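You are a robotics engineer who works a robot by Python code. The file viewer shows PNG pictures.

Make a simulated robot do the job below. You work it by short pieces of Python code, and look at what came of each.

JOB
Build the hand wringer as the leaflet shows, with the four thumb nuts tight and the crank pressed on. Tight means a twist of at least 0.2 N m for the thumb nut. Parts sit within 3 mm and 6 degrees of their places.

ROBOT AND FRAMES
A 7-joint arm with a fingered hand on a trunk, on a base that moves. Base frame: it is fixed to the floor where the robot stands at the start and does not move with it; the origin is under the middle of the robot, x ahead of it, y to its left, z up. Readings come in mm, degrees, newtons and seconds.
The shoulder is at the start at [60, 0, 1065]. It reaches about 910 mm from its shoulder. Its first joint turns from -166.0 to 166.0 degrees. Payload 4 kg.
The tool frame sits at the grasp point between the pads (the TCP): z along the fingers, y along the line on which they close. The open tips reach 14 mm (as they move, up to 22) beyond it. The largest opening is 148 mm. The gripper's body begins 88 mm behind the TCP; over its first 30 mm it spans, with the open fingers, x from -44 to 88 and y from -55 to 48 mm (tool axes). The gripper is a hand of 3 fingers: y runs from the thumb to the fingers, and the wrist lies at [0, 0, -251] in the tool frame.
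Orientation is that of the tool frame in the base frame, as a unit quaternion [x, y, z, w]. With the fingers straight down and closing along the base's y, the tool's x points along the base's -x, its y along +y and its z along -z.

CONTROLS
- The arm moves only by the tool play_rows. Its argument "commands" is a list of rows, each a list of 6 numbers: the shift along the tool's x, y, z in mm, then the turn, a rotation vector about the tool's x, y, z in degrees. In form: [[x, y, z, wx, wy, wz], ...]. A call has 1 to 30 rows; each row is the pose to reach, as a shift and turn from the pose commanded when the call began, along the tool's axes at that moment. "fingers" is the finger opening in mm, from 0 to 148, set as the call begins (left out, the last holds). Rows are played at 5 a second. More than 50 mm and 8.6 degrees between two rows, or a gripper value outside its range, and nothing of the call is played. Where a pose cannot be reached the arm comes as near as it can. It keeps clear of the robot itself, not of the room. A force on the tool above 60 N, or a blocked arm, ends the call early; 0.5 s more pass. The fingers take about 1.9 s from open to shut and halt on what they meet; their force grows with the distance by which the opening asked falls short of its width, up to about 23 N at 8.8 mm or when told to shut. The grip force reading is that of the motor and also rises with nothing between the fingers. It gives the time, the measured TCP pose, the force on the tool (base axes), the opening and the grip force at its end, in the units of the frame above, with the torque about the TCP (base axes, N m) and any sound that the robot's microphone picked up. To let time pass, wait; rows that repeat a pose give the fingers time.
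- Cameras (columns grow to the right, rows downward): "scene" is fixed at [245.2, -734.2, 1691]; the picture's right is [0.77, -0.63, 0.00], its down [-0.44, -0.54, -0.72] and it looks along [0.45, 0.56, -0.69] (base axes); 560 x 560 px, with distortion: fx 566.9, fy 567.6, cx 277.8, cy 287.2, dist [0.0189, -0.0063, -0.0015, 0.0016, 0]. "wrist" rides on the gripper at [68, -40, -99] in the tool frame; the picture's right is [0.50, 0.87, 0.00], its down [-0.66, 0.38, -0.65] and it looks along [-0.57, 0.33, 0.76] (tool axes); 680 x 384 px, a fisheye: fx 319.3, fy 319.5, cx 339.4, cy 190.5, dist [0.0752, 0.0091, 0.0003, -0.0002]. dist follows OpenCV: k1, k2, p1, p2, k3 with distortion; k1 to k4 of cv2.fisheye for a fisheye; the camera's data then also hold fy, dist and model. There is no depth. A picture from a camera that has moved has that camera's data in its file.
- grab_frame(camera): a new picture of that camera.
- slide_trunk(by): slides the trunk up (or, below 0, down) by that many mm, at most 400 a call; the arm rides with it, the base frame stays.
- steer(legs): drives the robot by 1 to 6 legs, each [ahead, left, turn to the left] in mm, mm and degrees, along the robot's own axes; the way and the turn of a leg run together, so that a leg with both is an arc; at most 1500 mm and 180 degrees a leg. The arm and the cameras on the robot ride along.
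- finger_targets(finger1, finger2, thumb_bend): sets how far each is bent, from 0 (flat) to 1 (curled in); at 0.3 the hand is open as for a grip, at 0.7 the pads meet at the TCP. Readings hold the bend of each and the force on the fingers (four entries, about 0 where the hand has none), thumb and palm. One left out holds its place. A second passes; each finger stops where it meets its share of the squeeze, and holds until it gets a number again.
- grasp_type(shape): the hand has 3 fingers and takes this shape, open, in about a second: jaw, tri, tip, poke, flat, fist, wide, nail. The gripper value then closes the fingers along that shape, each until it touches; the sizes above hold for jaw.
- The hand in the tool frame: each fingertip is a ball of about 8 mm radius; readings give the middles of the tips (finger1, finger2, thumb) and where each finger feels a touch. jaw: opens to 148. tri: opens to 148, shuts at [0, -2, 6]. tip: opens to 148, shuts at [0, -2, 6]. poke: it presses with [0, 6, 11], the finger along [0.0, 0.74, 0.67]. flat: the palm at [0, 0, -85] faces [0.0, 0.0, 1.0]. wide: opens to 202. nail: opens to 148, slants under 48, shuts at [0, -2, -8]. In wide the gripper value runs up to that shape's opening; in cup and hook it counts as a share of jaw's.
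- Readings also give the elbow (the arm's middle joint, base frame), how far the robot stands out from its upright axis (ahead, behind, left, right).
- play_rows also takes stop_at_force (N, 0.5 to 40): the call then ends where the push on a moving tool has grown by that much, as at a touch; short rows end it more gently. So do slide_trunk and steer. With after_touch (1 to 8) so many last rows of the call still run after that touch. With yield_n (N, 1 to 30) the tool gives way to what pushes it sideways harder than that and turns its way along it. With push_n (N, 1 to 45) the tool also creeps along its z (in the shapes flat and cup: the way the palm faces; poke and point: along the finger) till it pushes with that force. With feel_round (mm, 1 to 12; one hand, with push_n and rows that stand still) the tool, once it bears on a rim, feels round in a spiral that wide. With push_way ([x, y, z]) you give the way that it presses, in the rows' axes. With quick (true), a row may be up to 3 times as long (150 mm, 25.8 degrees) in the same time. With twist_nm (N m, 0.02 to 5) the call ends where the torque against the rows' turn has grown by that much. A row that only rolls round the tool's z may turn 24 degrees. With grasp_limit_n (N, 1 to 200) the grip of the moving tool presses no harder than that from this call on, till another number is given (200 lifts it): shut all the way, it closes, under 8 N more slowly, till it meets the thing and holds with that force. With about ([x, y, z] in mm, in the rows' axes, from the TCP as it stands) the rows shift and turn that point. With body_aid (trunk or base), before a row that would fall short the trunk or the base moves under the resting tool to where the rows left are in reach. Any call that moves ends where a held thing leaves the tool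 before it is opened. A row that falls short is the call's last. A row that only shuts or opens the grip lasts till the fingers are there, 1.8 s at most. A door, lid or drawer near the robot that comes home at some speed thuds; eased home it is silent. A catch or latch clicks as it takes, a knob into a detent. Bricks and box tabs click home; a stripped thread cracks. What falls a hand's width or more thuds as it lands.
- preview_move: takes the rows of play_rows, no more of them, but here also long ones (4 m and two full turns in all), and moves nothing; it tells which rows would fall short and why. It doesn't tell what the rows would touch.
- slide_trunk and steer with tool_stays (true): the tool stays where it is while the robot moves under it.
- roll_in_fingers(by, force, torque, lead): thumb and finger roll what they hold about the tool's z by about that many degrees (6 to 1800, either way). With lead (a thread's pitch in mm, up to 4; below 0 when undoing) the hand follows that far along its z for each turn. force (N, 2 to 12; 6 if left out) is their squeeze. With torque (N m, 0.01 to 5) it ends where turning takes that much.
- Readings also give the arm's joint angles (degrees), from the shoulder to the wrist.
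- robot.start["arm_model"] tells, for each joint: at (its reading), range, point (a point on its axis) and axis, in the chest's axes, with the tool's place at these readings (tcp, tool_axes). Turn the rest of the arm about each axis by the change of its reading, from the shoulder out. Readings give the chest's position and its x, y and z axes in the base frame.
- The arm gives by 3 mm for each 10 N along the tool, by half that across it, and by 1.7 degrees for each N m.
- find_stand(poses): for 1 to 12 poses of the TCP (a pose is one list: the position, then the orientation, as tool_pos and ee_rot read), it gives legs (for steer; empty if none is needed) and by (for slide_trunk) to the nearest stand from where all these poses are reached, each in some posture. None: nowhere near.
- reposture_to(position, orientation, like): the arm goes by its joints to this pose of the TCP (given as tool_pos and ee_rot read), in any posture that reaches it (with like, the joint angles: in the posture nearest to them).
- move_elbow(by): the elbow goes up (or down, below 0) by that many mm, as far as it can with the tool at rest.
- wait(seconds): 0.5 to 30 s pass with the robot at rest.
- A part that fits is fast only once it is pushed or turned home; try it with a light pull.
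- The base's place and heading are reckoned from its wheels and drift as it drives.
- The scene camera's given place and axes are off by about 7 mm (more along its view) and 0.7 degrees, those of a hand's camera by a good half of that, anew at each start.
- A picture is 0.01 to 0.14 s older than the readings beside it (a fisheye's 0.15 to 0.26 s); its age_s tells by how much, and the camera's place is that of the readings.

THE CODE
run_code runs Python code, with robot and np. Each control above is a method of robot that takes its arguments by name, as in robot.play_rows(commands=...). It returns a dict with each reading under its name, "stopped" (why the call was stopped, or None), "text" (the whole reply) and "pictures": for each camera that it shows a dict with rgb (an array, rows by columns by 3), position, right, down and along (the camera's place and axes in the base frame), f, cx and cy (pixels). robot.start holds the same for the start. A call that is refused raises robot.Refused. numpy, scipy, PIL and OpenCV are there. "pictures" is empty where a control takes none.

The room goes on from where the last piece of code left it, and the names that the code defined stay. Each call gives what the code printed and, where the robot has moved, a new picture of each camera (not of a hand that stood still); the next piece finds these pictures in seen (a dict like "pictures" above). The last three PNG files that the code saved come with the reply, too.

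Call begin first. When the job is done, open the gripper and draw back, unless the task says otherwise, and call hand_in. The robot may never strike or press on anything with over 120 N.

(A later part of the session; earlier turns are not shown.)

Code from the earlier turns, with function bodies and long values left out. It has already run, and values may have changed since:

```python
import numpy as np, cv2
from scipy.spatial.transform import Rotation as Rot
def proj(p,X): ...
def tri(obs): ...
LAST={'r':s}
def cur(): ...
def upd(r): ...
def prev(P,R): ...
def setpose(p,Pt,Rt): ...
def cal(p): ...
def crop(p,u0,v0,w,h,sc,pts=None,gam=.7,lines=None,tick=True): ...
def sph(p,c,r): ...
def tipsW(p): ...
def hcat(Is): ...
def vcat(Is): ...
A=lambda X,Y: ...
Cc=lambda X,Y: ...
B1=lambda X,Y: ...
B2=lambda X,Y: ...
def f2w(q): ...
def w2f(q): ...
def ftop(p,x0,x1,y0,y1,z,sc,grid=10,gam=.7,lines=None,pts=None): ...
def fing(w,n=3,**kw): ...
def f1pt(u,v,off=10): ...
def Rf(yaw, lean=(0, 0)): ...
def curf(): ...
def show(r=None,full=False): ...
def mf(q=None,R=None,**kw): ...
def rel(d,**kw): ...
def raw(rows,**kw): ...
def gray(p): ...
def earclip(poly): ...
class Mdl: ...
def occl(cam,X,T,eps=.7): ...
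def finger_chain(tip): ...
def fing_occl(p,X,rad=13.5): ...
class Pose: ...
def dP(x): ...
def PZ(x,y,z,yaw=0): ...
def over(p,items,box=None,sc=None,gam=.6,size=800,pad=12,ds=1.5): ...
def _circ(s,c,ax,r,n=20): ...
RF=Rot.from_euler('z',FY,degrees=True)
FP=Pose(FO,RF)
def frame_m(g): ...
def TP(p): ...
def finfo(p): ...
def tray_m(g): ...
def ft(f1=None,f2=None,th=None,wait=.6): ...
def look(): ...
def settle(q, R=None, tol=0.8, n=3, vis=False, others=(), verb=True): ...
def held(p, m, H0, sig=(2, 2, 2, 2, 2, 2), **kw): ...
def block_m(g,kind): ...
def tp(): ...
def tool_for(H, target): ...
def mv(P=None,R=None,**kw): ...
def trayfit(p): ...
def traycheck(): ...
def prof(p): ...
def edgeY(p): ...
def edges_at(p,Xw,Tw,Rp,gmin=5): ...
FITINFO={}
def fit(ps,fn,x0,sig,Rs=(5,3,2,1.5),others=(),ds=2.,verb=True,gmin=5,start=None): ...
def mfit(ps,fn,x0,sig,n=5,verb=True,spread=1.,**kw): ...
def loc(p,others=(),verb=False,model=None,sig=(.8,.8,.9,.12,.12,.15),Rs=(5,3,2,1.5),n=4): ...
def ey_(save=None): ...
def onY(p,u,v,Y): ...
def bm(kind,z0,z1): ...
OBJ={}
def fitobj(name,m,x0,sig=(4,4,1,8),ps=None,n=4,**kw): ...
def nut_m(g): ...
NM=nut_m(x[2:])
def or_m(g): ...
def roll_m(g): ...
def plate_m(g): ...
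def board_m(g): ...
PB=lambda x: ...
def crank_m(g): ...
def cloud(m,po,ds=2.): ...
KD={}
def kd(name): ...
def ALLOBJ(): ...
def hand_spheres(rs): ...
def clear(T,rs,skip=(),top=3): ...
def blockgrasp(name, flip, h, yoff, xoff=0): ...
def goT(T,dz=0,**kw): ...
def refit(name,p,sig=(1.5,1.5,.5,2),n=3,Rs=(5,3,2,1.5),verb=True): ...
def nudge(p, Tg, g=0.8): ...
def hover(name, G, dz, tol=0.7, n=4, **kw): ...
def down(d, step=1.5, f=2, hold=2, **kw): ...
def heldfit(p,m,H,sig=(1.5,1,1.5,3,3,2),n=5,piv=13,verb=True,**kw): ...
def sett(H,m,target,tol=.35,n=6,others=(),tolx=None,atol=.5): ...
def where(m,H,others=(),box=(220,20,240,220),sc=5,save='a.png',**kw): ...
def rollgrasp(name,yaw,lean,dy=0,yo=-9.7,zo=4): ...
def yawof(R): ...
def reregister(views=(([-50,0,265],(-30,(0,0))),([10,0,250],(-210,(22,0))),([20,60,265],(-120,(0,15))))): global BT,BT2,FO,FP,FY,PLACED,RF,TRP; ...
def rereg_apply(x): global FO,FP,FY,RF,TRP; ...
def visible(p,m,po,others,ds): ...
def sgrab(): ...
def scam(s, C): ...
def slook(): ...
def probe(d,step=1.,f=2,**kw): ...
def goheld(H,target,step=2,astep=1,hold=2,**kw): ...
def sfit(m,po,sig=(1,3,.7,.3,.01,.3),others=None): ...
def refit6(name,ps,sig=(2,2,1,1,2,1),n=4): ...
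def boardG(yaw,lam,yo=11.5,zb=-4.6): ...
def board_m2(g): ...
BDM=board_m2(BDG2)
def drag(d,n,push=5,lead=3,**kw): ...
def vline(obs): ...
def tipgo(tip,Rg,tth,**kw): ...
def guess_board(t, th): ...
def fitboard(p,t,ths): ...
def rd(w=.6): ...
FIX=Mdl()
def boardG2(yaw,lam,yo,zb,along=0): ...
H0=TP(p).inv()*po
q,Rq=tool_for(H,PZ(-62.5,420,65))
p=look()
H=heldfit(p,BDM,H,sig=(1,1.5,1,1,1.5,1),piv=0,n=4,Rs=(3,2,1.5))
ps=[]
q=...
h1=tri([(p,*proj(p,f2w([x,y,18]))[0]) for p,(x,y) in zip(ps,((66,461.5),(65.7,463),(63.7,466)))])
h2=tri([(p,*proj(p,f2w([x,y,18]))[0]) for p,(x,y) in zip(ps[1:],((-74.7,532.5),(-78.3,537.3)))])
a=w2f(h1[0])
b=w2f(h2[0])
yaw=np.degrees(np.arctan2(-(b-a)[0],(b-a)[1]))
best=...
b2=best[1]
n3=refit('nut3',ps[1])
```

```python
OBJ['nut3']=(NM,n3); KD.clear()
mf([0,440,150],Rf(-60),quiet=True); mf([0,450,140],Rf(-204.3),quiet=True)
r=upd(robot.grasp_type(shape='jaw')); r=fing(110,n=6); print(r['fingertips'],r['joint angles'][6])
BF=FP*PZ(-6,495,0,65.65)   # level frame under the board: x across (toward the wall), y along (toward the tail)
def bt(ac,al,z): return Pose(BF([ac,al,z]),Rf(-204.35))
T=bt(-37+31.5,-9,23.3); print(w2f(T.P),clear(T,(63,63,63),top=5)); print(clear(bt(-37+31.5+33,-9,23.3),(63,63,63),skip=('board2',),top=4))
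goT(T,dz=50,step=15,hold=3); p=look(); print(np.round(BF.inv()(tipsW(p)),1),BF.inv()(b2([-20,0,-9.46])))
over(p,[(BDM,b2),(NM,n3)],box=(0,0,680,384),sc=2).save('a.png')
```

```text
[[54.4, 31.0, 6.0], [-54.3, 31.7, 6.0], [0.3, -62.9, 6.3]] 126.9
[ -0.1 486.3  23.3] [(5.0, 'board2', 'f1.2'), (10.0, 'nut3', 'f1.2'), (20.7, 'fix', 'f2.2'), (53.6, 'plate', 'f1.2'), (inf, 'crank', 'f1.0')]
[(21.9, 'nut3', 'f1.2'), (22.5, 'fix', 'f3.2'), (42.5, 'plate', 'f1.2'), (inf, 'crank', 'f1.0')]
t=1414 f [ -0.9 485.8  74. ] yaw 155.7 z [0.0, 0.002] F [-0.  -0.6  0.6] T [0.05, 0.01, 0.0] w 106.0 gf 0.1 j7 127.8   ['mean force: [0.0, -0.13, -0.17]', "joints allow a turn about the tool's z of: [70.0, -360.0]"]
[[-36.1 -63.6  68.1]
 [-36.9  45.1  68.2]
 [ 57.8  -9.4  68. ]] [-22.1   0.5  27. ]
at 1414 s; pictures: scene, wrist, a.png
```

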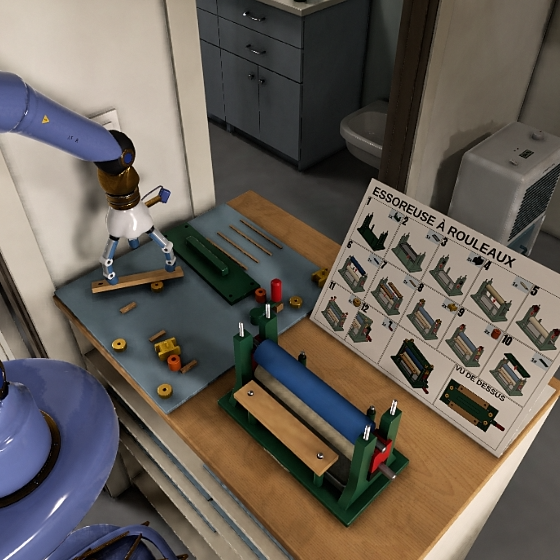

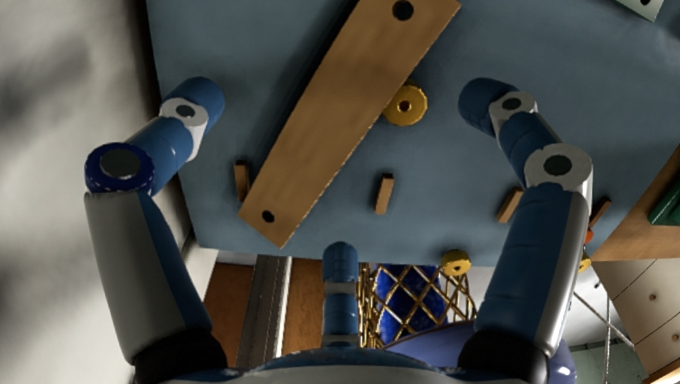

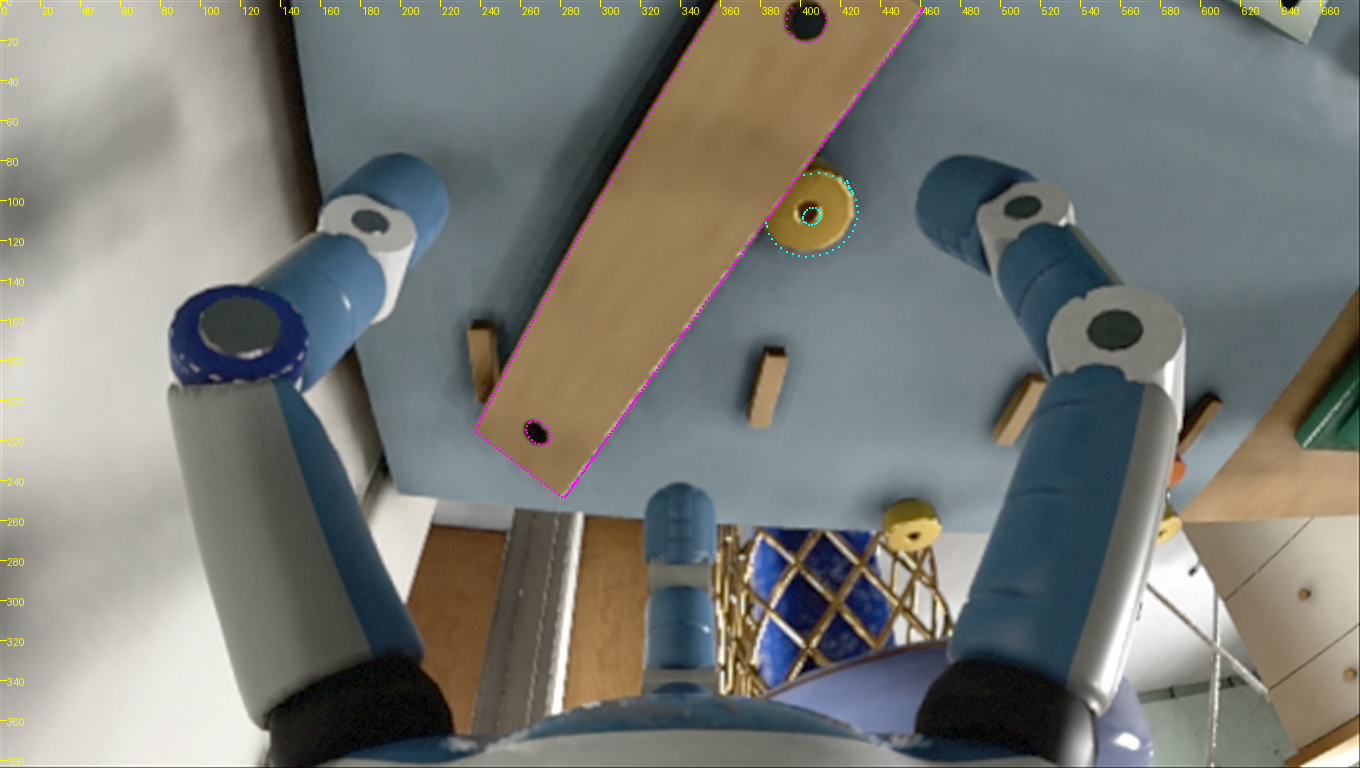

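```python
r=down(49.5,step=2,f=3); p=look(); print(np.round(BF.inv()(tipsW(p)),1))
acr=np.array([np.cos(np.radians(65.65)),np.sin(np.radians(65.65)),0])
r=probe(acr*18,step=.7,f=5); r=upd(robot.wait(seconds=.7)); p=look(); print(np.round(BF.inv()(tipsW(p)),1),r['finger forces'])
def fitb2(p,cands):
    best=None
    for po in cands:
        OBJ['board2']=(BDM,po); x=mfit([p],lambda x:(BDM,po*dP(x)),np.zeros(6),(2,2,1.5,1,3,1.5),n=3,ds=1.5,gmin=3,verb=False)
        if best is None or FITINFO['score']>best[0]: best=(FITINFO['score'],po*dP(x))
    OBJ['board2']=(BDM,best[1]); print('board',FP.inv()*best[1],'score %.2f'%best[0],'in BF',BF.inv()*best[1]); return best[1]
def bp(ac,z,roll,pitch): return BF*Pose([ac,0,z],Rot.from_euler('xy',[pitch,roll],degrees=True))
b2=fitb2(p,[bp(a,z,ro,pi) for a in (8,12) for z,ro,pi in ((21,-10,0),(21.5,-5,1.5),(22,0,2.5),(26,15,3))])
over(p,[(BDM,b2),(NM,n3),(FIX,FP)],box=(120,0,480,340),sc=2.4).save('a.png')
```

```text
t=1419 f [ -0.2 485.6  23.5] yaw 155.7 z [0.0, 0.002] F [-0.4  0.  -0.5] T [0.01, 0.01, 0.02] w 106.0 gf 0.0 j7 125.2   ['mean force: [-0.36, -0.31, -0.03]', "joints allow a turn about the tool's z of: [70.0, -360.0]"]
[[-36.6 -64.   17.3]
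 [-37.5  44.7  17.4]
 [ 57.2  -9.8  17.2]]
t=1425 f [  8.2 501.3  23.9] yaw 155.7 z [0.0, 0.002] F [-0.4 -0.5 -0.2] T [-0.01, -0.04, 0.04] w 105.9 gf 0.0 j7 127.1   ["joints allow a turn about the tool's z of: [70.0, -360.0]"]
[[-20.7 -63.7  17.6]
 [-20.   44.2  18.3]
 [ 74.7 -10.1  17.3]] [0.1, 0.1, 0.0, 0.0, 0.1, 0.1]
board ([-1.4, 501.4, 21.9] | [1.88, -3.19, 65.51]) score 0.93 in BF ([7.8, -1.6, 21.9] | [1.88, -3.19, -0.14])
at 1426 s; pictures: scene, wrist, a.png
```

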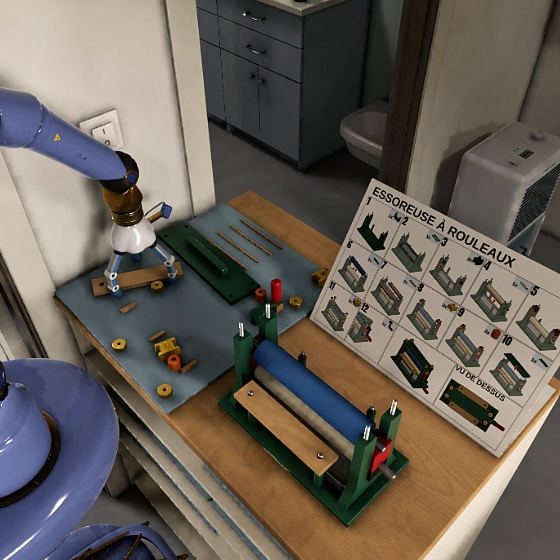

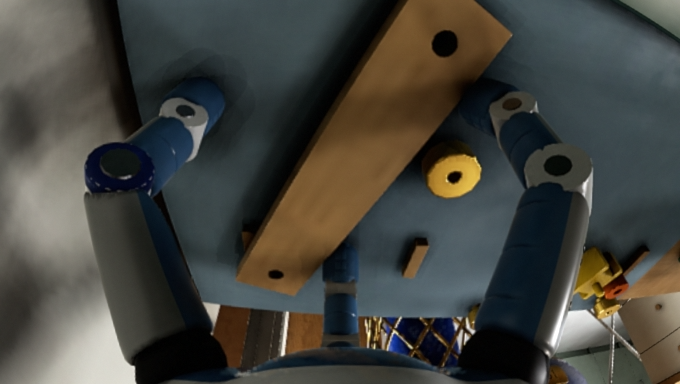

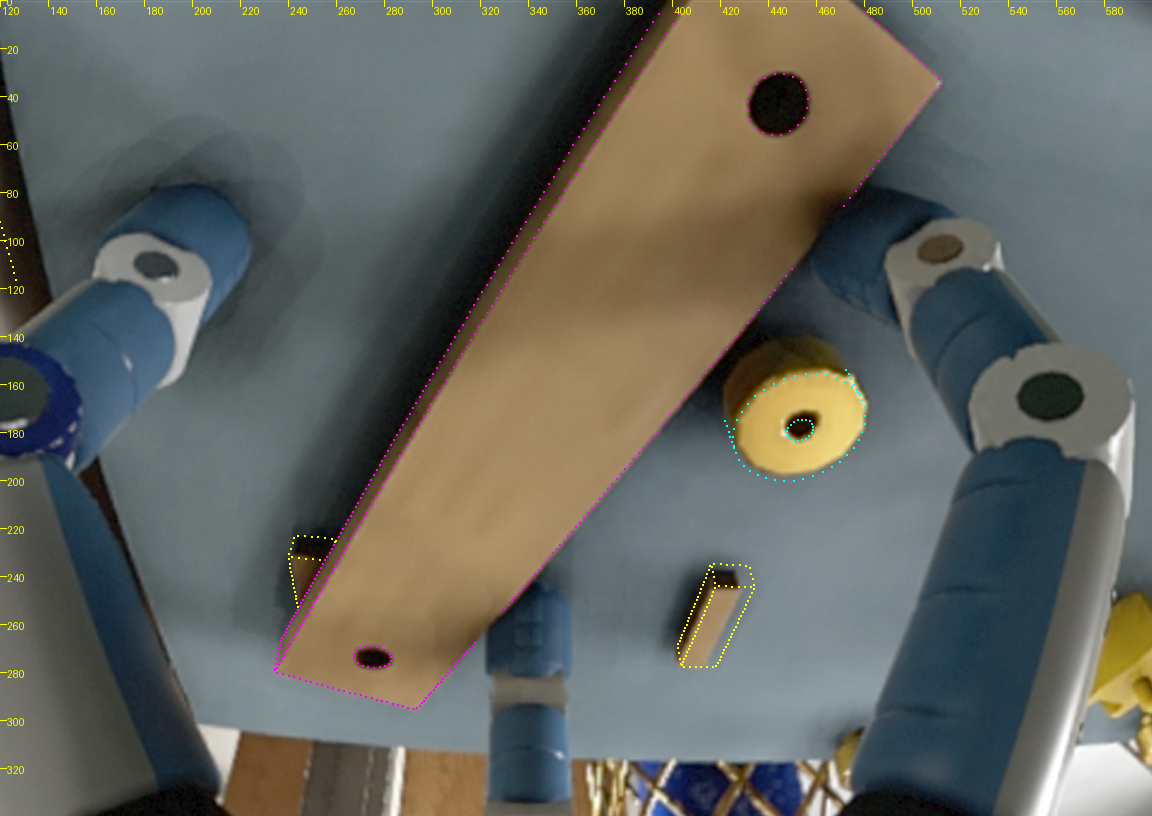

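```python
r=probe(acr*17,step=.7,f=5); r=probe(-acr*4+[0,0,2],f=5); r=upd(robot.wait(seconds=.7)); p=look(); print(np.round(BF.inv()(tipsW(p)),1),r['finger forces'])
b2=fitb2(p,[bp(a,z,ro,pi) for a in (23,26) for z,ro,pi in ((22,-3,2),(22.5,0,2.6))])
for c in ((20,93.3),(-20,93.3),(20,-93.3),(-20,-93.3)): print(c,w2f(b2([c[0],c[1],-9.46])))
over(p,[(BDM,b2),(NM,n3),(FIX,FP)],box=(120,0,480,340),sc=2.4).save('a.png')
KD.clear()
for al in (0,8,16):
    GT=boardG2(90,0,9.5,-3.8,al); T=b2*GT; print(al,FP.inv()*T,yawof(T.R),clear(T,(81,81,23),top=4),np.round([w2f(t) for t in T(np.array([[66,38,6.2],[-66,38,6.2],[0,-18,6.2]]))],1).tolist())
```

```text
t=1431 f [ 13.8 515.1  23.1] yaw 155.7 z [0.0, 0.002] F [-0.7 -0.2  0.4] T [-0.02, -0.02, -0.01] w 105.9 gf 0.0 j7 128.8   ["joints allow a turn about the tool's z of: [60.0, -360.0]"]
t=1433 f [ 13.3 512.6  26.5] yaw 155.7 z [0.0, 0.002] F [ 0.   0.3 -0.6] T [0.03, 0.0, -0.03] w 105.9 gf 0.1 j7 128.5   ["joints allow a turn about the tool's z of: [60.0, -360.0]"]
[[ -7.8 -64.1  20.8]
 [ -7.1  43.8  21.6]
 [ 87.6 -10.5  20.5]] [0.0, 0.1, 0.1, 0.1, 0.1, 0.0]
board ([7.1, 515.5, 22.9] | [2.85, 0.44, 65.52]) score 0.90 in BF ([24.1, -3.4, 22.9] | [2.85, 0.44, -0.13])
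(20, 93.3) [-69.9 572.5  18. ]
(-20, 93.3) [-86.5 536.1  18.3]
(20, -93.3) [ 99.7 495.2   8.7]
(-20, -93.3) [ 83.1 458.8   9. ]
0 ([11.1, 524.1, 25.3] | [179.56, 2.85, -24.5]) -204.493867964351 [(1.6, 'board2', 'f1.2'), (18.3, 'fix', 'f2.2'), (26.5, 'nut3', 'f1.2'), (35.8, 'plate', 'f1.2')] [[55.0, 462.3, 16.1], [-64.9, 517.0, 22.7], [18.3, 540.6, 18.9]]
8 ([3.8, 527.5, 25.7] | [179.56, 2.85, -24.5]) -204.493867964351 [(1.6, 'board2', 'f2.2'), (15.3, 'fix', 'f2.2'), (20.6, 'nut3', 'f1.2'), (43.3, 'plate', 'f1.2')] [[47.8, 465.6, 16.5], [-72.2, 520.3, 23.0], [11.0, 543.9, 19.3]]
16 ([-3.4, 530.8, 26.1] | [179.56, 2.85, -24.5]) -204.493867964351 [(1.5, 'board2', 'f2.2'), (12.8, 'fix', 'f2.2'), (15.1, 'nut3', 'f1.2'), (50.8, 'plate', 'f1.2')] [[40.5, 468.9, 16.9], [-79.5, 523.6, 23.4], [3.7, 547.2, 19.7]]
at 1433 s; pictures: scene, wrist, a.png
```

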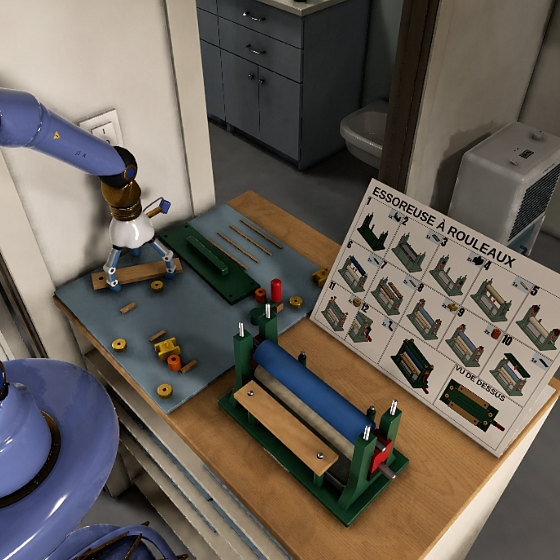

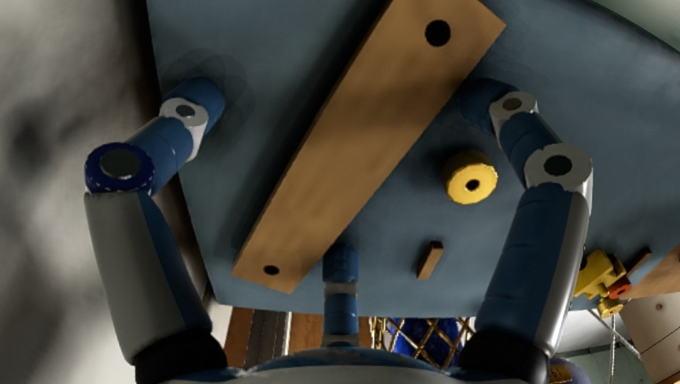

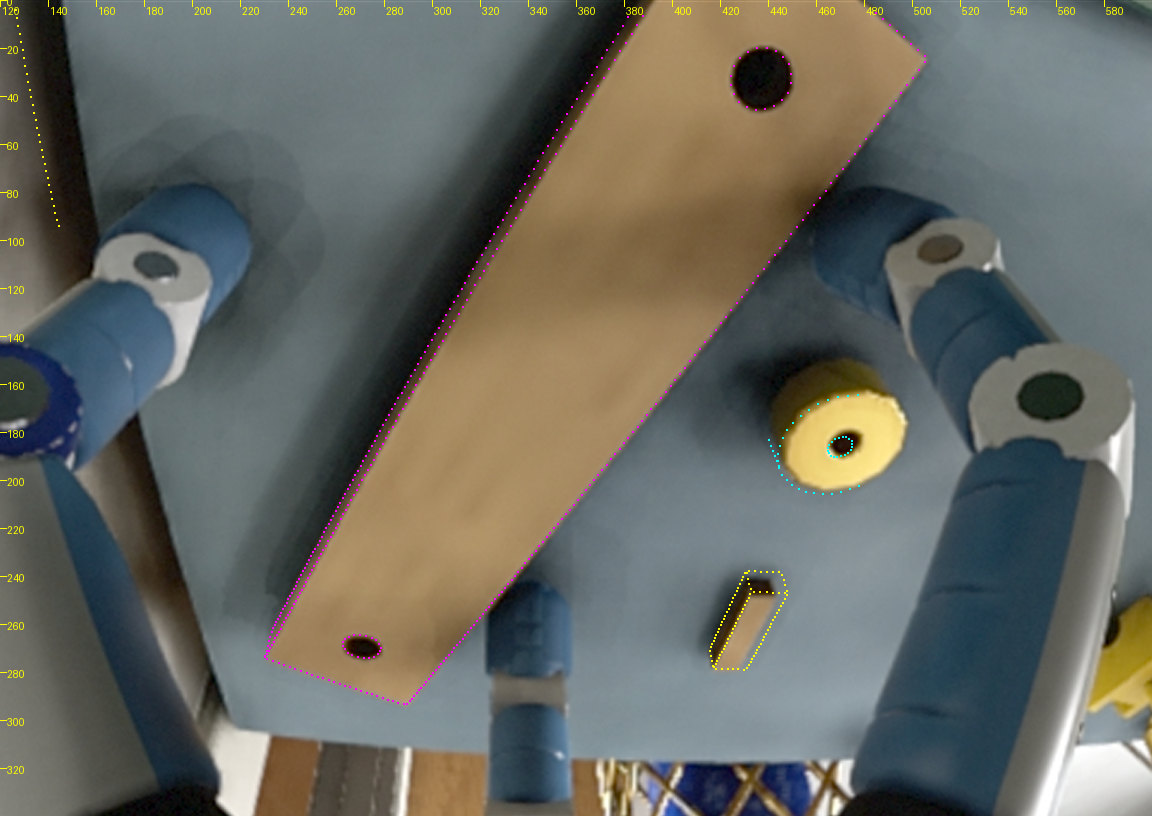

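```python
down(-22,step=2,f=None)
ft(.355,.355,.595,wait=1.2)
GT=boardG2(90,0,5.5,-4.2,20); T=b2*GT; print(clear(T,(74,74,28),top=4))
goT(T,dz=22,step=3,astep=1,hold=2,quiet=True)
for i in range(4):
    p=look(); b2=fitb2(p,[b2]); Tg=b2*GT; Tg=Pose(Tg.P+[0,0,16],Tg.R); e=RF.inv().apply(Tg.P-p['P']); er=(p['Rt'].inv()*Tg.R).as_rotvec(degrees=True); print(e,er)
    if np.abs(e[:2]).max()<.9 and np.abs(er).max()<.7 and abs(e[2])<2: break
    nudge(p,Tg,.8)
r=down(16-e[2]+1,step=.8,f=2.5); p=look(); b2=fitb2(p,[b2]); print(np.round(b2.inv()(tipsW(p)),1),r['finger forces'],r.get('touch'))
over(p,[(BDM,b2)],box=(120,0,560,330),sc=2).save('a.png')
```

```text
t=1436 f [ 14.1 515.6  46.3] yaw 155.7 z [0.0, 0.002] F [-0.8  0.2 -0.2] T [0.03, -0.02, 0.03] w 105.9 gf 0.0 j7 129.5   ['mean force: [-0.18, 0.36, -0.06]', "joints allow a turn about the tool's z of: [60.0, -360.0]"]
tips [[62.8, 36.2, 5.5], [-63.1, 35.7, 6.0], [-0.2, -28.3, 6.3]] ff [0.0, 0.1, 0.1, 0.0, 0.1, 0.0] None 
[(2.3, 'board2', 'f1.2'), (8.3, 'nut3', 'f1.2'), (13.5, 'fix', 'f2.2'), (59.8, 'plate', 'f1.2')]
board ([7.7, 515.2, 21.9] | [2.84, 0.28, 65.47]) score 0.93 in BF ([24.0, -4.2, 21.9] | [2.84, 0.28, -0.18])
[ 1.7  1.9 -9. ] [ 0.3 -0.2 -0.3]
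board ([7.4, 515.4, 21.7] | [2.83, 0.07, 65.39]) score 0.92 in BF ([24.1, -3.8, 21.7] | [2.83, 0.07, -0.26])
[ 0.1  0.9 -1.5] [ 0.4 -0.2 -0.3]
t=1448 f [-10.  528.9  24.9] yaw 155.7 z [-0.037, 0.016] F [-0.1  1.2  2.1] T [-0.13, -0.11, -0.01] w 75.9 gf 0.8 j7 129.7 | stop: stopped in row 25: the force on the tool changed by as much as was asked; the commanded pose now lies on the row's line, as far along as the tool got ['touch: [[70.5, 34.5, 13.7], -, -]', "joints allow a turn about the tool's z of: [60.0, -360.0]", "stopped in row 25: the force on the tool changed by as much as was asked; the commanded pose now lies on the row's line, as far along as the tool got"]
board ([6.7, 515.4, 22.7] | [2.97, 0.23, 65.42]) score 0.90 in BF ([23.8, -3.1, 22.7] | [2.97, 0.23, -0.23])
[[-31.6 -42.7  -4.2]
 [-30.5  83.2  -5.7]
 [ 33.7  20.6  -5.2]] [1.9, 0.0, 0.0, 0.0, 0.0, 0.0] [[70.5, 34.5, 13.7], None, None]
at 1448 s; pictures: scene, wrist, a.png
```

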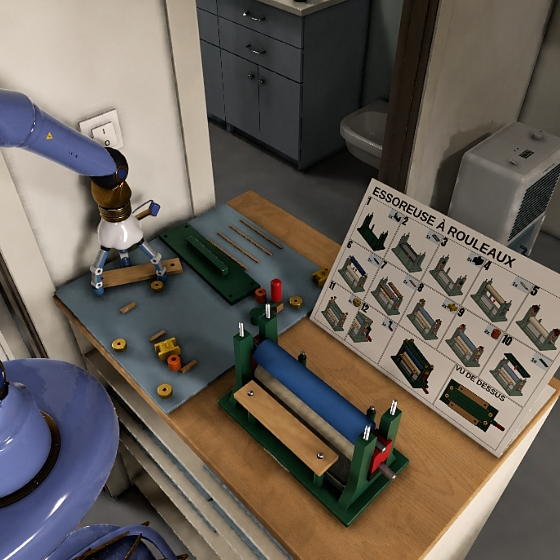

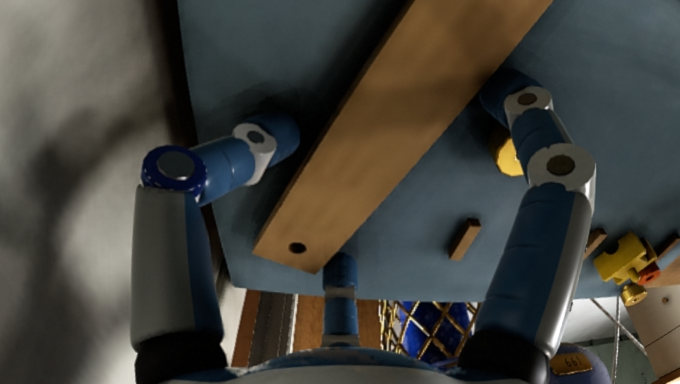

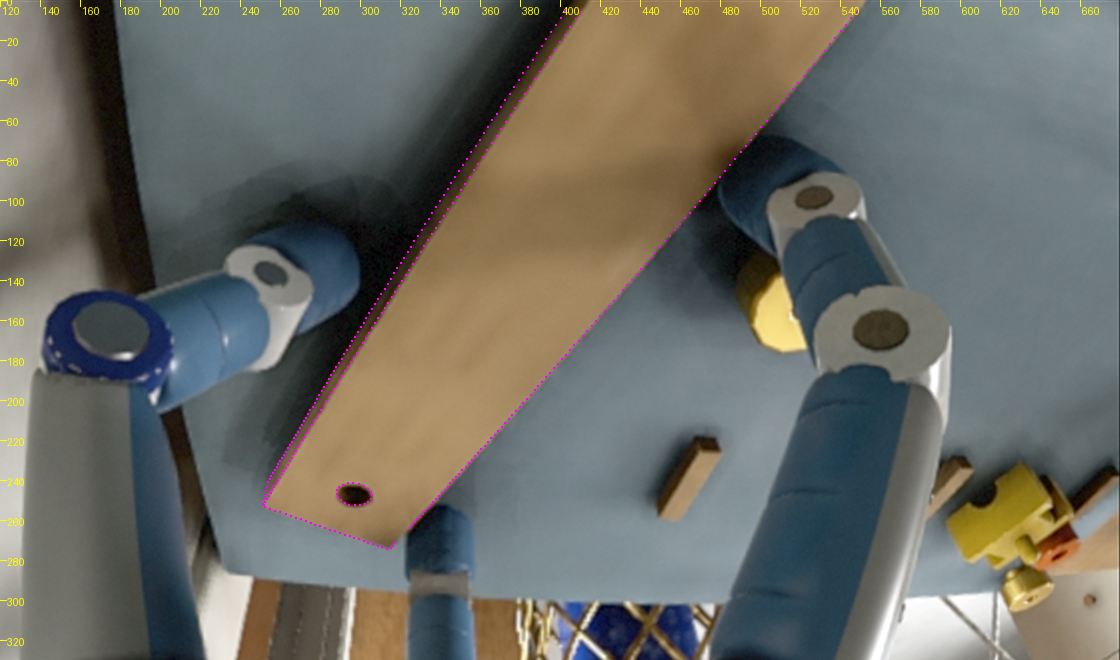

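```python
H0=TP(p).inv()*b2
r=raw([np.r_[cur()[1].inv().apply([0,0,.5]),0,0,0]]*2); rd(.5); p=look(); b2=fitb2(p,[b2]); print(np.round(b2.inv()(tipsW(p)),1)); H0=TP(p).inv()*b2
ft(.38,.38,.615)
ft(.39,.39,.67)
r=down(-10,step=1,f=None); print(r['finger forces'],r['fingertips'],r.get('touch'))
for i in range(2):
    p=look(); H=heldfit(p,BDM,Pose(H0.P+[0,1.5,0],H0.R),sig=(1,1.5,1,1,1.5,1),piv=0,n=5,Rs=(3,2,1.5)); print(H0,H,np.round(H.inv()(np.array(LAST['r']['fingertips'])),1).tolist())
    if i==0: r=upd(robot.wait(seconds=3))
over(p,[(BDM,TP(p)*H)],box=(200,0,400,320),sc=3).save('a.png')
```

```text
tip [  1.3 555.1  18.4] [-0.2, -28.3, 6.3] ['mean force: [0.12, 0.27, 0.51]'] [0.0, 0.0, 0.0, 0.0, 0.0, 0.0] None
board ([6.6, 515.4, 22.2] | [2.98, 0.26, 65.44]) score 0.89 in BF ([23.7, -3.1, 22.2] | [2.98, 0.26, -0.21])
[[-31.  -42.9  -4.8]
 [-30.2  83.2  -5.2]
 [ 34.1  20.5  -4.9]]
tips [[60.9, 35.1, 4.8], [-58.4, 33.9, 6.6], [-0.1, -25.3, 5.7]] ff [0.0, 0.0, 0.1, 0.1, 0.0, 0.0] None 
tips [[56.4, 34.7, 5.5], [-57.1, 34.1, 6.0], [-0.4, -15.9, 6.7]] ff [9.2, 8.3, 0.1, 0.0, 15.9, 0.0] [[57.5, 29.9, 7.1], [-58.4, 28.0, 6.0], [0.0, -11.2, 6.2]] 
t=1456 f [ -8.1 528.5  33.1] yaw 155.7 z [-0.041, 0.019] F [-0.2  0.2 -1.5] T [-0.02, 0.04, 0.01] w 61.2 gf 16.6 j7 129.9   ['mean force: [-0.18, -0.08, -0.41]', 'touch: [[56.8, 29.7, 5.9], [-56.5, 28.7, 5.9], [-0.6, -10.4, 5.6]]', "joints allow a turn about the tool's z of: [60.0, -360.0]"]
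[8.1, 8.2, 0.0, 0.0, 16.3, 0.0] [[56.4, 34.7, 5.5], [-57.1, 34.1, 6.0], [-0.4, -15.9, 6.7]] [[56.8, 29.7, 5.9], [-56.5, 28.7, 5.9], [-0.6, -10.4, 5.6]]
mfit [-1.87, 0.35, 0.02, -0.0, -1.32, -0.62] sd [0.06, 0.24, 0.16, 0.12, 0.21, 0.06] n 380 score 0.91
([20.2, 5.8, 1.4] | [-179.62, -0.24, -89.8]) ([19.9, 9.2, 1.4] | [-179.62, 1.08, -89.17]) [[-25.0, -36.9, -3.4], [-26.1, 76.6, -4.6], [24.7, 20.6, -5.9]]
mfit [0.83, 1.63, 3.67, -2.87, 0.15, 1.35] sd [0.11, 0.45, 0.28, 0.15, 0.33, 0.08] n 380 score 0.61
([20.2, 5.8, 1.4] | [-179.62, -0.24, -89.8]) ([18.6, 6.5, -2.2] | [177.51, -0.41, -91.15]) [[-28.9, -36.8, -9.6], [-26.0, 76.6, -5.1], [22.8, 18.9, -8.0]]
at 1459 s; pictures: scene, wrist, a.png
```

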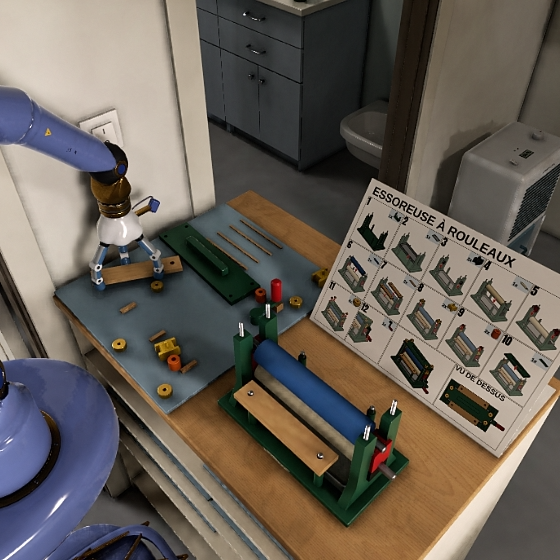

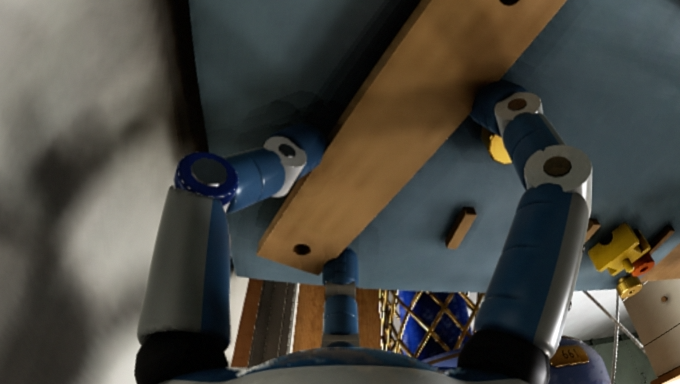

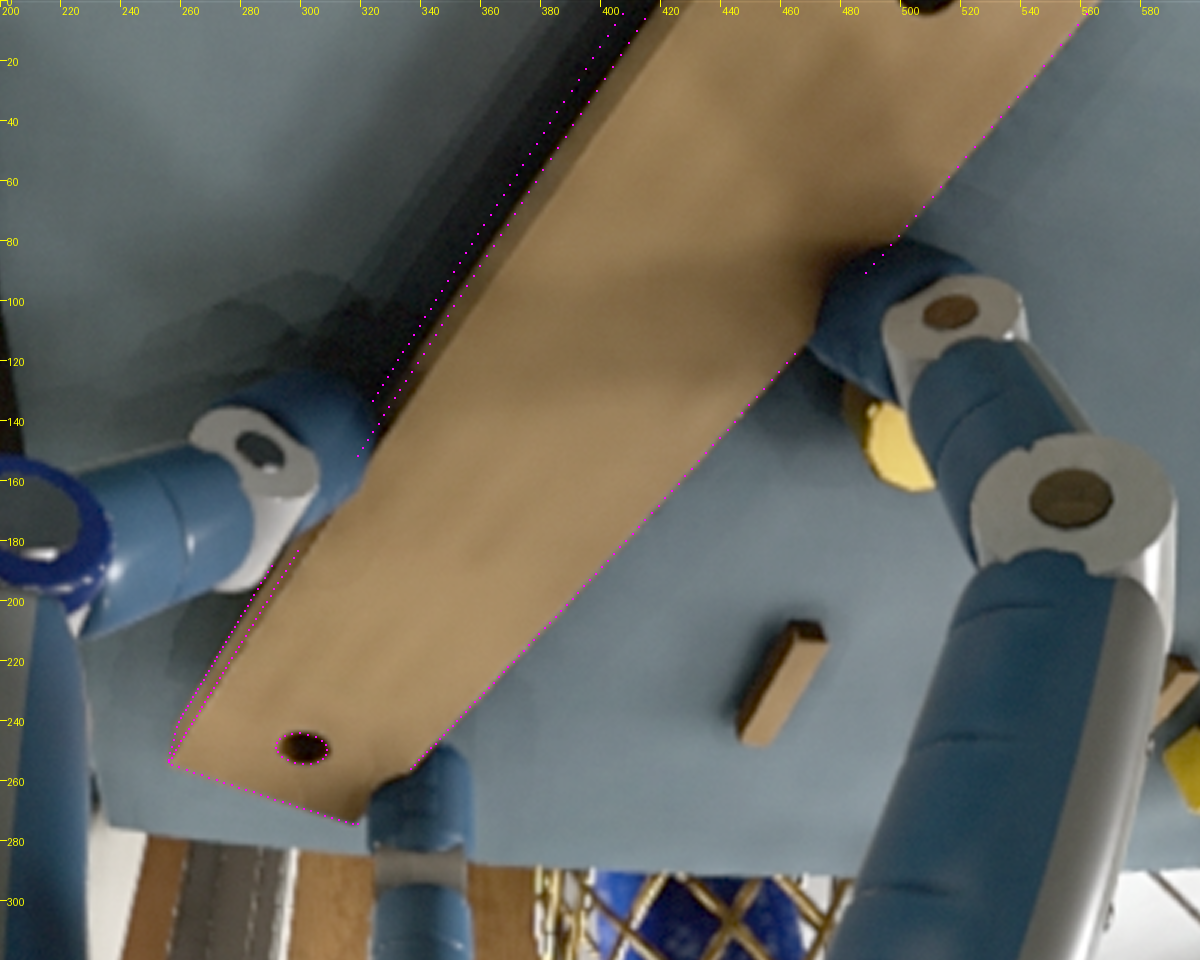

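```python
H=Pose([19.9,9.2,1.4],Rot.from_euler('xyz',[-179.62,1.08,-89.17],degrees=True))
def hchk(m,H,**kw):
    p=look(); H=heldfit(p,m,H,sig=kw.pop('sig',(1,1,1,1,1.5,1)),piv=0,n=3,Rs=(3,2,1.5),verb=False,**kw); print('held',H,'score %.2f'%FITINFO['score'],np.round(H.inv()(np.array(LAST['r']['fingertips'])),1).tolist(),LAST['r']['finger forces']); return p,H
p,H=hchk(BDM,H); del OBJ['board2']; KD.clear()
r=down(-28,step=3,f=None)
r=mf([-40,435,62],Rf(-204),step=10,astep=3); assert not r['stopped']
q,Rq=tool_for(H,PZ(-62.5,420,58,180)); print(q,yawof(Rq)); r=mf(q,Rq,step=10,astep=5,hold=2); assert not r['stopped']
p,H=hchk(BDM,H); print(FP.inv()*TP(p)*H)
over(p,[(BDM,TP(p)*H),(FIX,FP),OBJ['yel1']],box=(120,0,480,340),sc=2.4).save('a.png')
```

```text
held ([20.2, 9.2, 1.3] | [-179.56, 1.19, -89.14]) score 0.92 [[-25.1, -36.6, -3.4], [-26.2, 76.9, -4.7], [24.6, 20.9, -6.1]] [8.1, 8.2, 0.0, 0.0, 16.2, 0.0]
t=1461 f [ -8.5 527.3  63. ] yaw 155.7 z [-0.041, 0.019] F [ 0.7 -0.4 -1.2] T [-0.01, 0.02, 0.0] w 61.2 gf 16.4 j7 131.2   ['mean force: [-0.23, -0.14, -0.55]', 'touch: [[56.8, 28.3, 6.0], [-57.7, 28.4, 6.4], [-0.2, -10.9, 6.3]]', "joints allow a turn about the tool's z of: [60.0, -360.0]"]
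t=1464 f [-41.9 435.   62.4] yaw 156.2 z [-0.005, -0.005] F [ 0.7  0.6 -0.8] T [0.04, 0.02, -0.01] w 60.9 gf 16.3 j7 122.8   ['touch: [[57.2, 29.3, 6.3], [-57.3, 28.2, 5.9], [0.2, -11.6, 6.5]]', "joints allow a turn about the tool's z of: [80.0, -360.0]"]
[-71.4 399.7  59. ] -89.14717086996973
t=1469 f [-70.5 401.   58.7] yaw -89.4 z [0.022, 0.012] F [-0.2  0.2 -0.3] T [-0.01, 0.0, 0.0] w 60.4 gf 16.9 j7 28.1   ['mean force: [0.18, -0.11, -0.64]', 'touch: [[55.6, 28.7, 6.0], [-56.9, 28.4, 6.3], [-0.4, -11.6, 6.1]]', "joints allow a turn about the tool's z of: [200.0, -260.0]"]
held ([19.7, 9.1, 1.8] | [-179.38, 1.21, -89.08]) score 0.87 [[-23.9, -36.5, -3.0], [-25.1, 76.1, -3.6], [24.6, 20.4, -5.7]] [8.2, 8.3, 0.0, 0.0, 16.5, 0.1]
([-61.1, 421.7, 56.8] | [-0.02, 0.08, 179.74])
at 1469 s; pictures: scene, wrist, a.png
```

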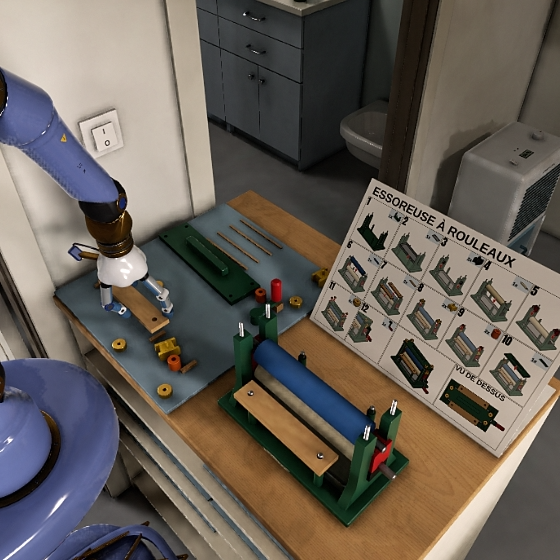

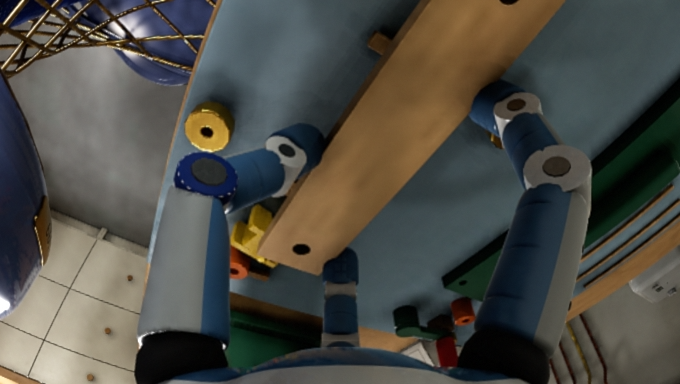

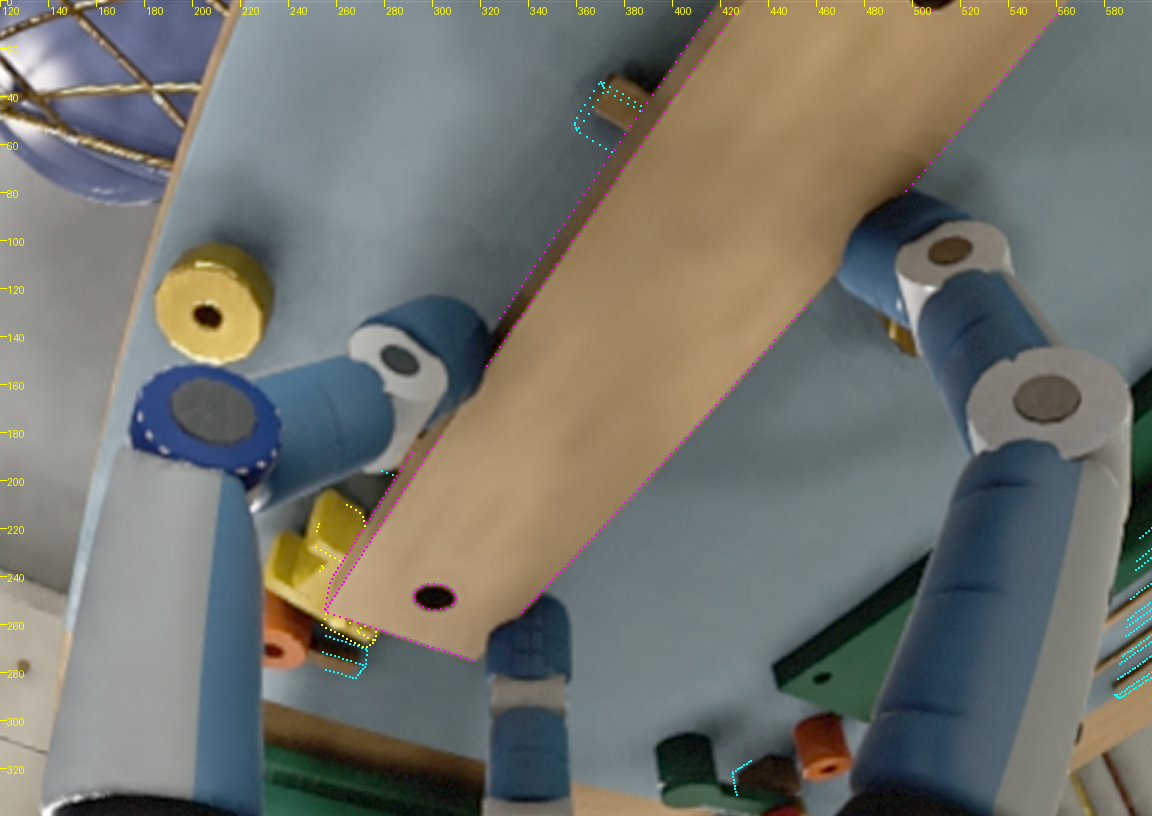

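```python
goheld(H,PZ(-62.5,420.5,34,180),step=3)
r=down(14,step=.8,f=3); p=look(); print(FP.inv()*TP(p)*H)
ft(.38,.38,.64); ft(.35,.35,.58)
r=down(-50,step=3,f=None)
if r['stopped']: down(-50,step=3,f=None)
OBJ['board2']=(BDM,FP*PZ(-62.5,420.5,24,0)); KD.clear()
ft(.27,.27,.62,wait=0)
GD=boardG(90,-4); T=OBJ['board2'][1]*GD; print(GD(np.array([[69.5,40.5,6.2],[0,-15.5,6.2]])),clear(T,(85,85,23),top=4))
r=goT(T,dz=80,hold=2); print(r['joint angles'],r['elbow'])
p,po,e=hover('board2',GD,45,sig=(1.5,2,.7,1)); OBJ['board2']=(BDM,po)
over(p,[(BDM,po)],box=(120,0,560,330),sc=2).save('a.png')
```

```text
t=1474 f [-71.2 399.9  26. ] yaw -89.0 z [0.023, 0.008] F [0.1 0.2 0.9] T [-0.05, -0.01, 0.02] w 60.4 gf 16.7 j7 27.8 | stop: stopped in row 14: the force on the tool changed by as much as was asked; the commanded pose now lies on the row's line, as far along as the tool got ['touch: [[56.5, 29.2, 5.9], [-56.7, 27.7, 6.2], [-0.2, -11.1, 5.6]]', "joints allow a turn about the tool's z of: [200.0, -260.0]", "stopped in row 14: the force on the tool changed by as much as was asked; the commanded pose now lies on the row's line, as far along as the tool got"]
([-61.8, 419.7, 24.8] | [0.16, 0.05, -179.94])
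tips [[55.9, 34.8, 6.8], [-57.4, 34.5, 7.4], [0.7, -19.9, 5.8]] ff [0.7, 0.8, 0.0, 0.1, 1.3, 0.0] [[56.6, 28.0, 5.0], [-57.7, 25.5, 5.5], [0.4, -13.0, 6.0]] 
tips [[62.9, 36.7, 6.2], [-62.3, 37.3, 5.7], [-0.1, -32.0, 6.4]] ff [0.1, 0.1, 0.1, 0.1, 0.0, 0.0] None 
t=1482 f [-71.9 399.9  76.5] yaw -89.0 z [0.023, 0.011] F [-0.2 -0.7 -0.7] T [0.0, -0.01, 0.0] w 78.4 gf 0.0 j7 27.8   ['mean force: [-0.34, -0.2, -0.2]', "joints allow a turn about the tool's z of: [200.0, -260.0]"]
tips [[73.6, 42.4, 4.9], [-73.3, 42.2, 4.8], [0.6, -22.1, 5.7]] ff [0.0, 0.0, 0.1, 0.1, 0.0, 0.0] None 
[[-28.9 -69.5  -2.6]
 [ 26.9  -0.   -6.5]] [(1.3, 'board2', 'f2.2'), (6.2, 'fix', 'f1.2'), (17.3, 'nut3', 'f3.2'), (20.8, 'yel1', 'f1.2')]
t=1488 f [-51.1 421.9 106.2] yaw 89.9 z [-0.065, -0.006] F [ 0.1 -0.4  0. ] T [0.01, -0.05, -0.03] w 83.8 gf 0.0 j7 -126.2   ['mean force: [-0.52, -0.24, 0.26]', "joints allow a turn about the tool's z of: [360.0, -80.0]"]
[5.2, 31.5, 46.3, 116.0, -27.8, 48.1, -126.2] [403.0, -158.3, 1418.2]
hover 2 err [-0.  -0.6 -1.5] [-0.1  0.4  0.1] thing ([-64.3, 419.2, 24.5] | [0.0, 0.0, -0.31]) score 0.88
at 1495 s; pictures: scene, wrist, a.png
```

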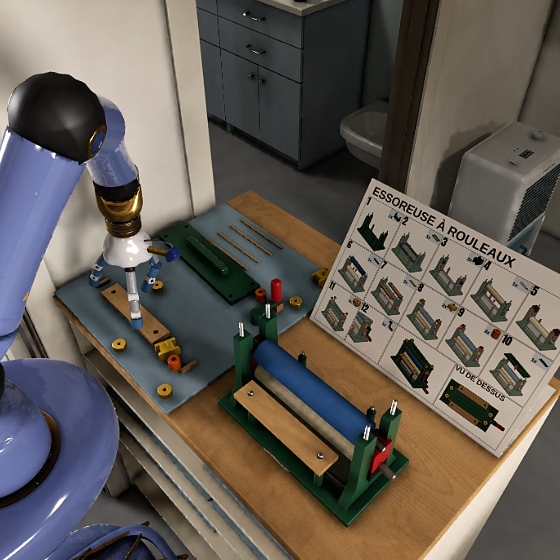

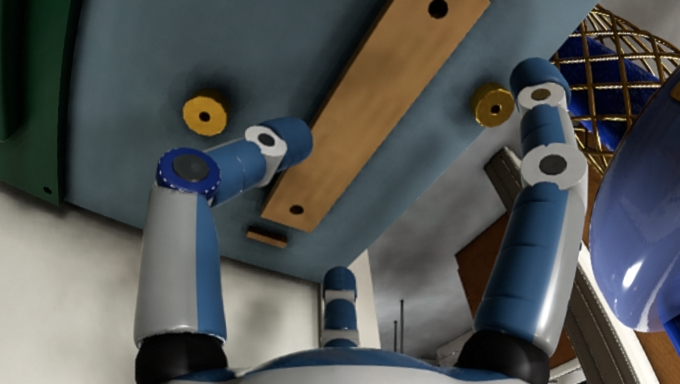

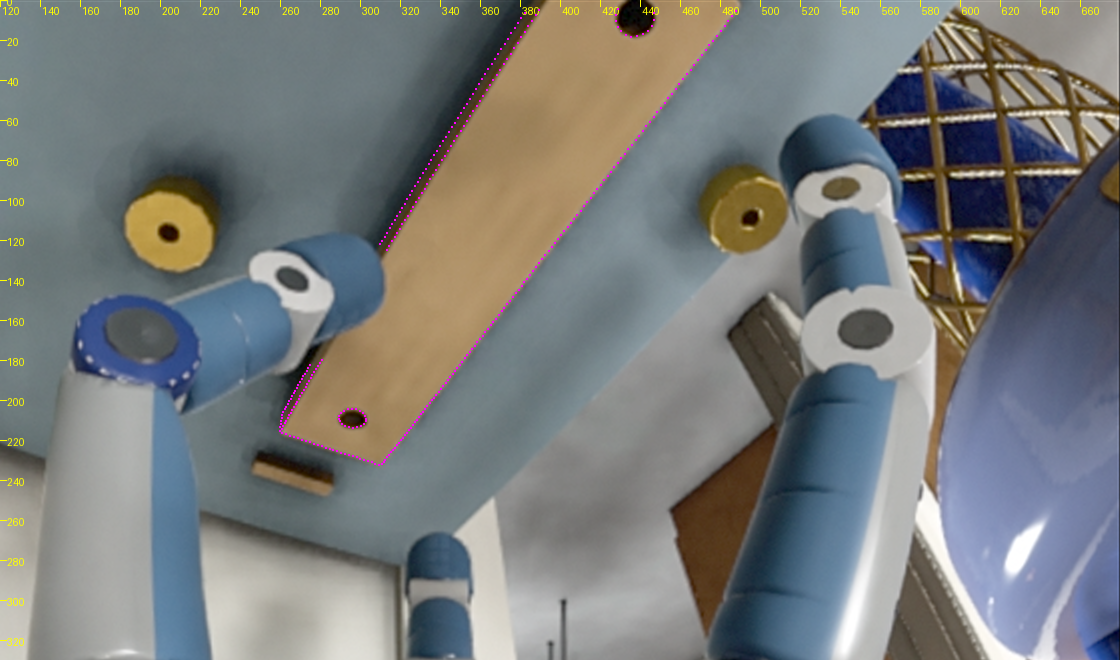

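```python
down(29,step=3,f=3)
p,po,e=hover('board2',GD,17,sig=(1.5,1.5,.7,1),tol=.7); OBJ['board2']=(BDM,po)
r=down(17-e[2]+1,step=1,f=3); p=look(); po=refit('board2',p,sig=(1.5,1.5,1,1)); print(FP.inv()*po,TP(p).inv()*po); print(np.round(po.inv()(tipsW(p)),1),r['finger forces'])
prev(f2w([74,0,240]),Rf(90,(-2,0)))
```

```text
t=1498 f [-54.4 419.   42.7] yaw 89.8 z [-0.068, 0.008] F [ 0.9 -0.6 -0.5] T [0.0, 0.02, -0.01] w 83.8 gf 0.0 j7 -121.4   ['mean force: [0.2, 0.14, -0.2]', "joints allow a turn about the tool's z of: [360.0, -70.0]"]
hover 0 err [ 0.3 -0.1  0.1] [-0.1  0.4  0.1] thing ([-65.0, 418.7, 24.6] | [0.0, 0.0, -0.35]) score 0.82
t=1502 f [-53.9 418.5  25.9] yaw 89.8 z [-0.068, 0.008] F [-0.5 -0.3 -0.2] T [0.0, 0.02, 0.0] w 83.8 gf 0.1 j7 -119.8   ['mean force: [-0.25, 0.12, -0.05]', "joints allow a turn about the tool's z of: [360.0, -70.0]"]
mfit [0.02, 0.05, 0.96, 0.02] sd [0.05, 0.07, 0.08, 0.03] n 426 score 0.77
([-65.0, 418.7, 25.6] | [0.0, 0.0, -0.33]) ([0.3, 11.3, 1.5] | [179.59, 3.89, -89.94])
[[-32.  -73.5  -1.5]
 [-31.2  73.6  -0.7]
 [ 33.   -0.2  -6.5]] [0.1, 0.1, 0.0, 0.0, 0.0, 0.0]
every row is in reach
fingertips at the last pose, as now bent (base frame): [[648.0, -439.0, 1098.0], [637.0, -292.0, 1097.0], [707.0, -361.0, 1094.0]]
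at 1502 s; pictures: scene, wrist
```

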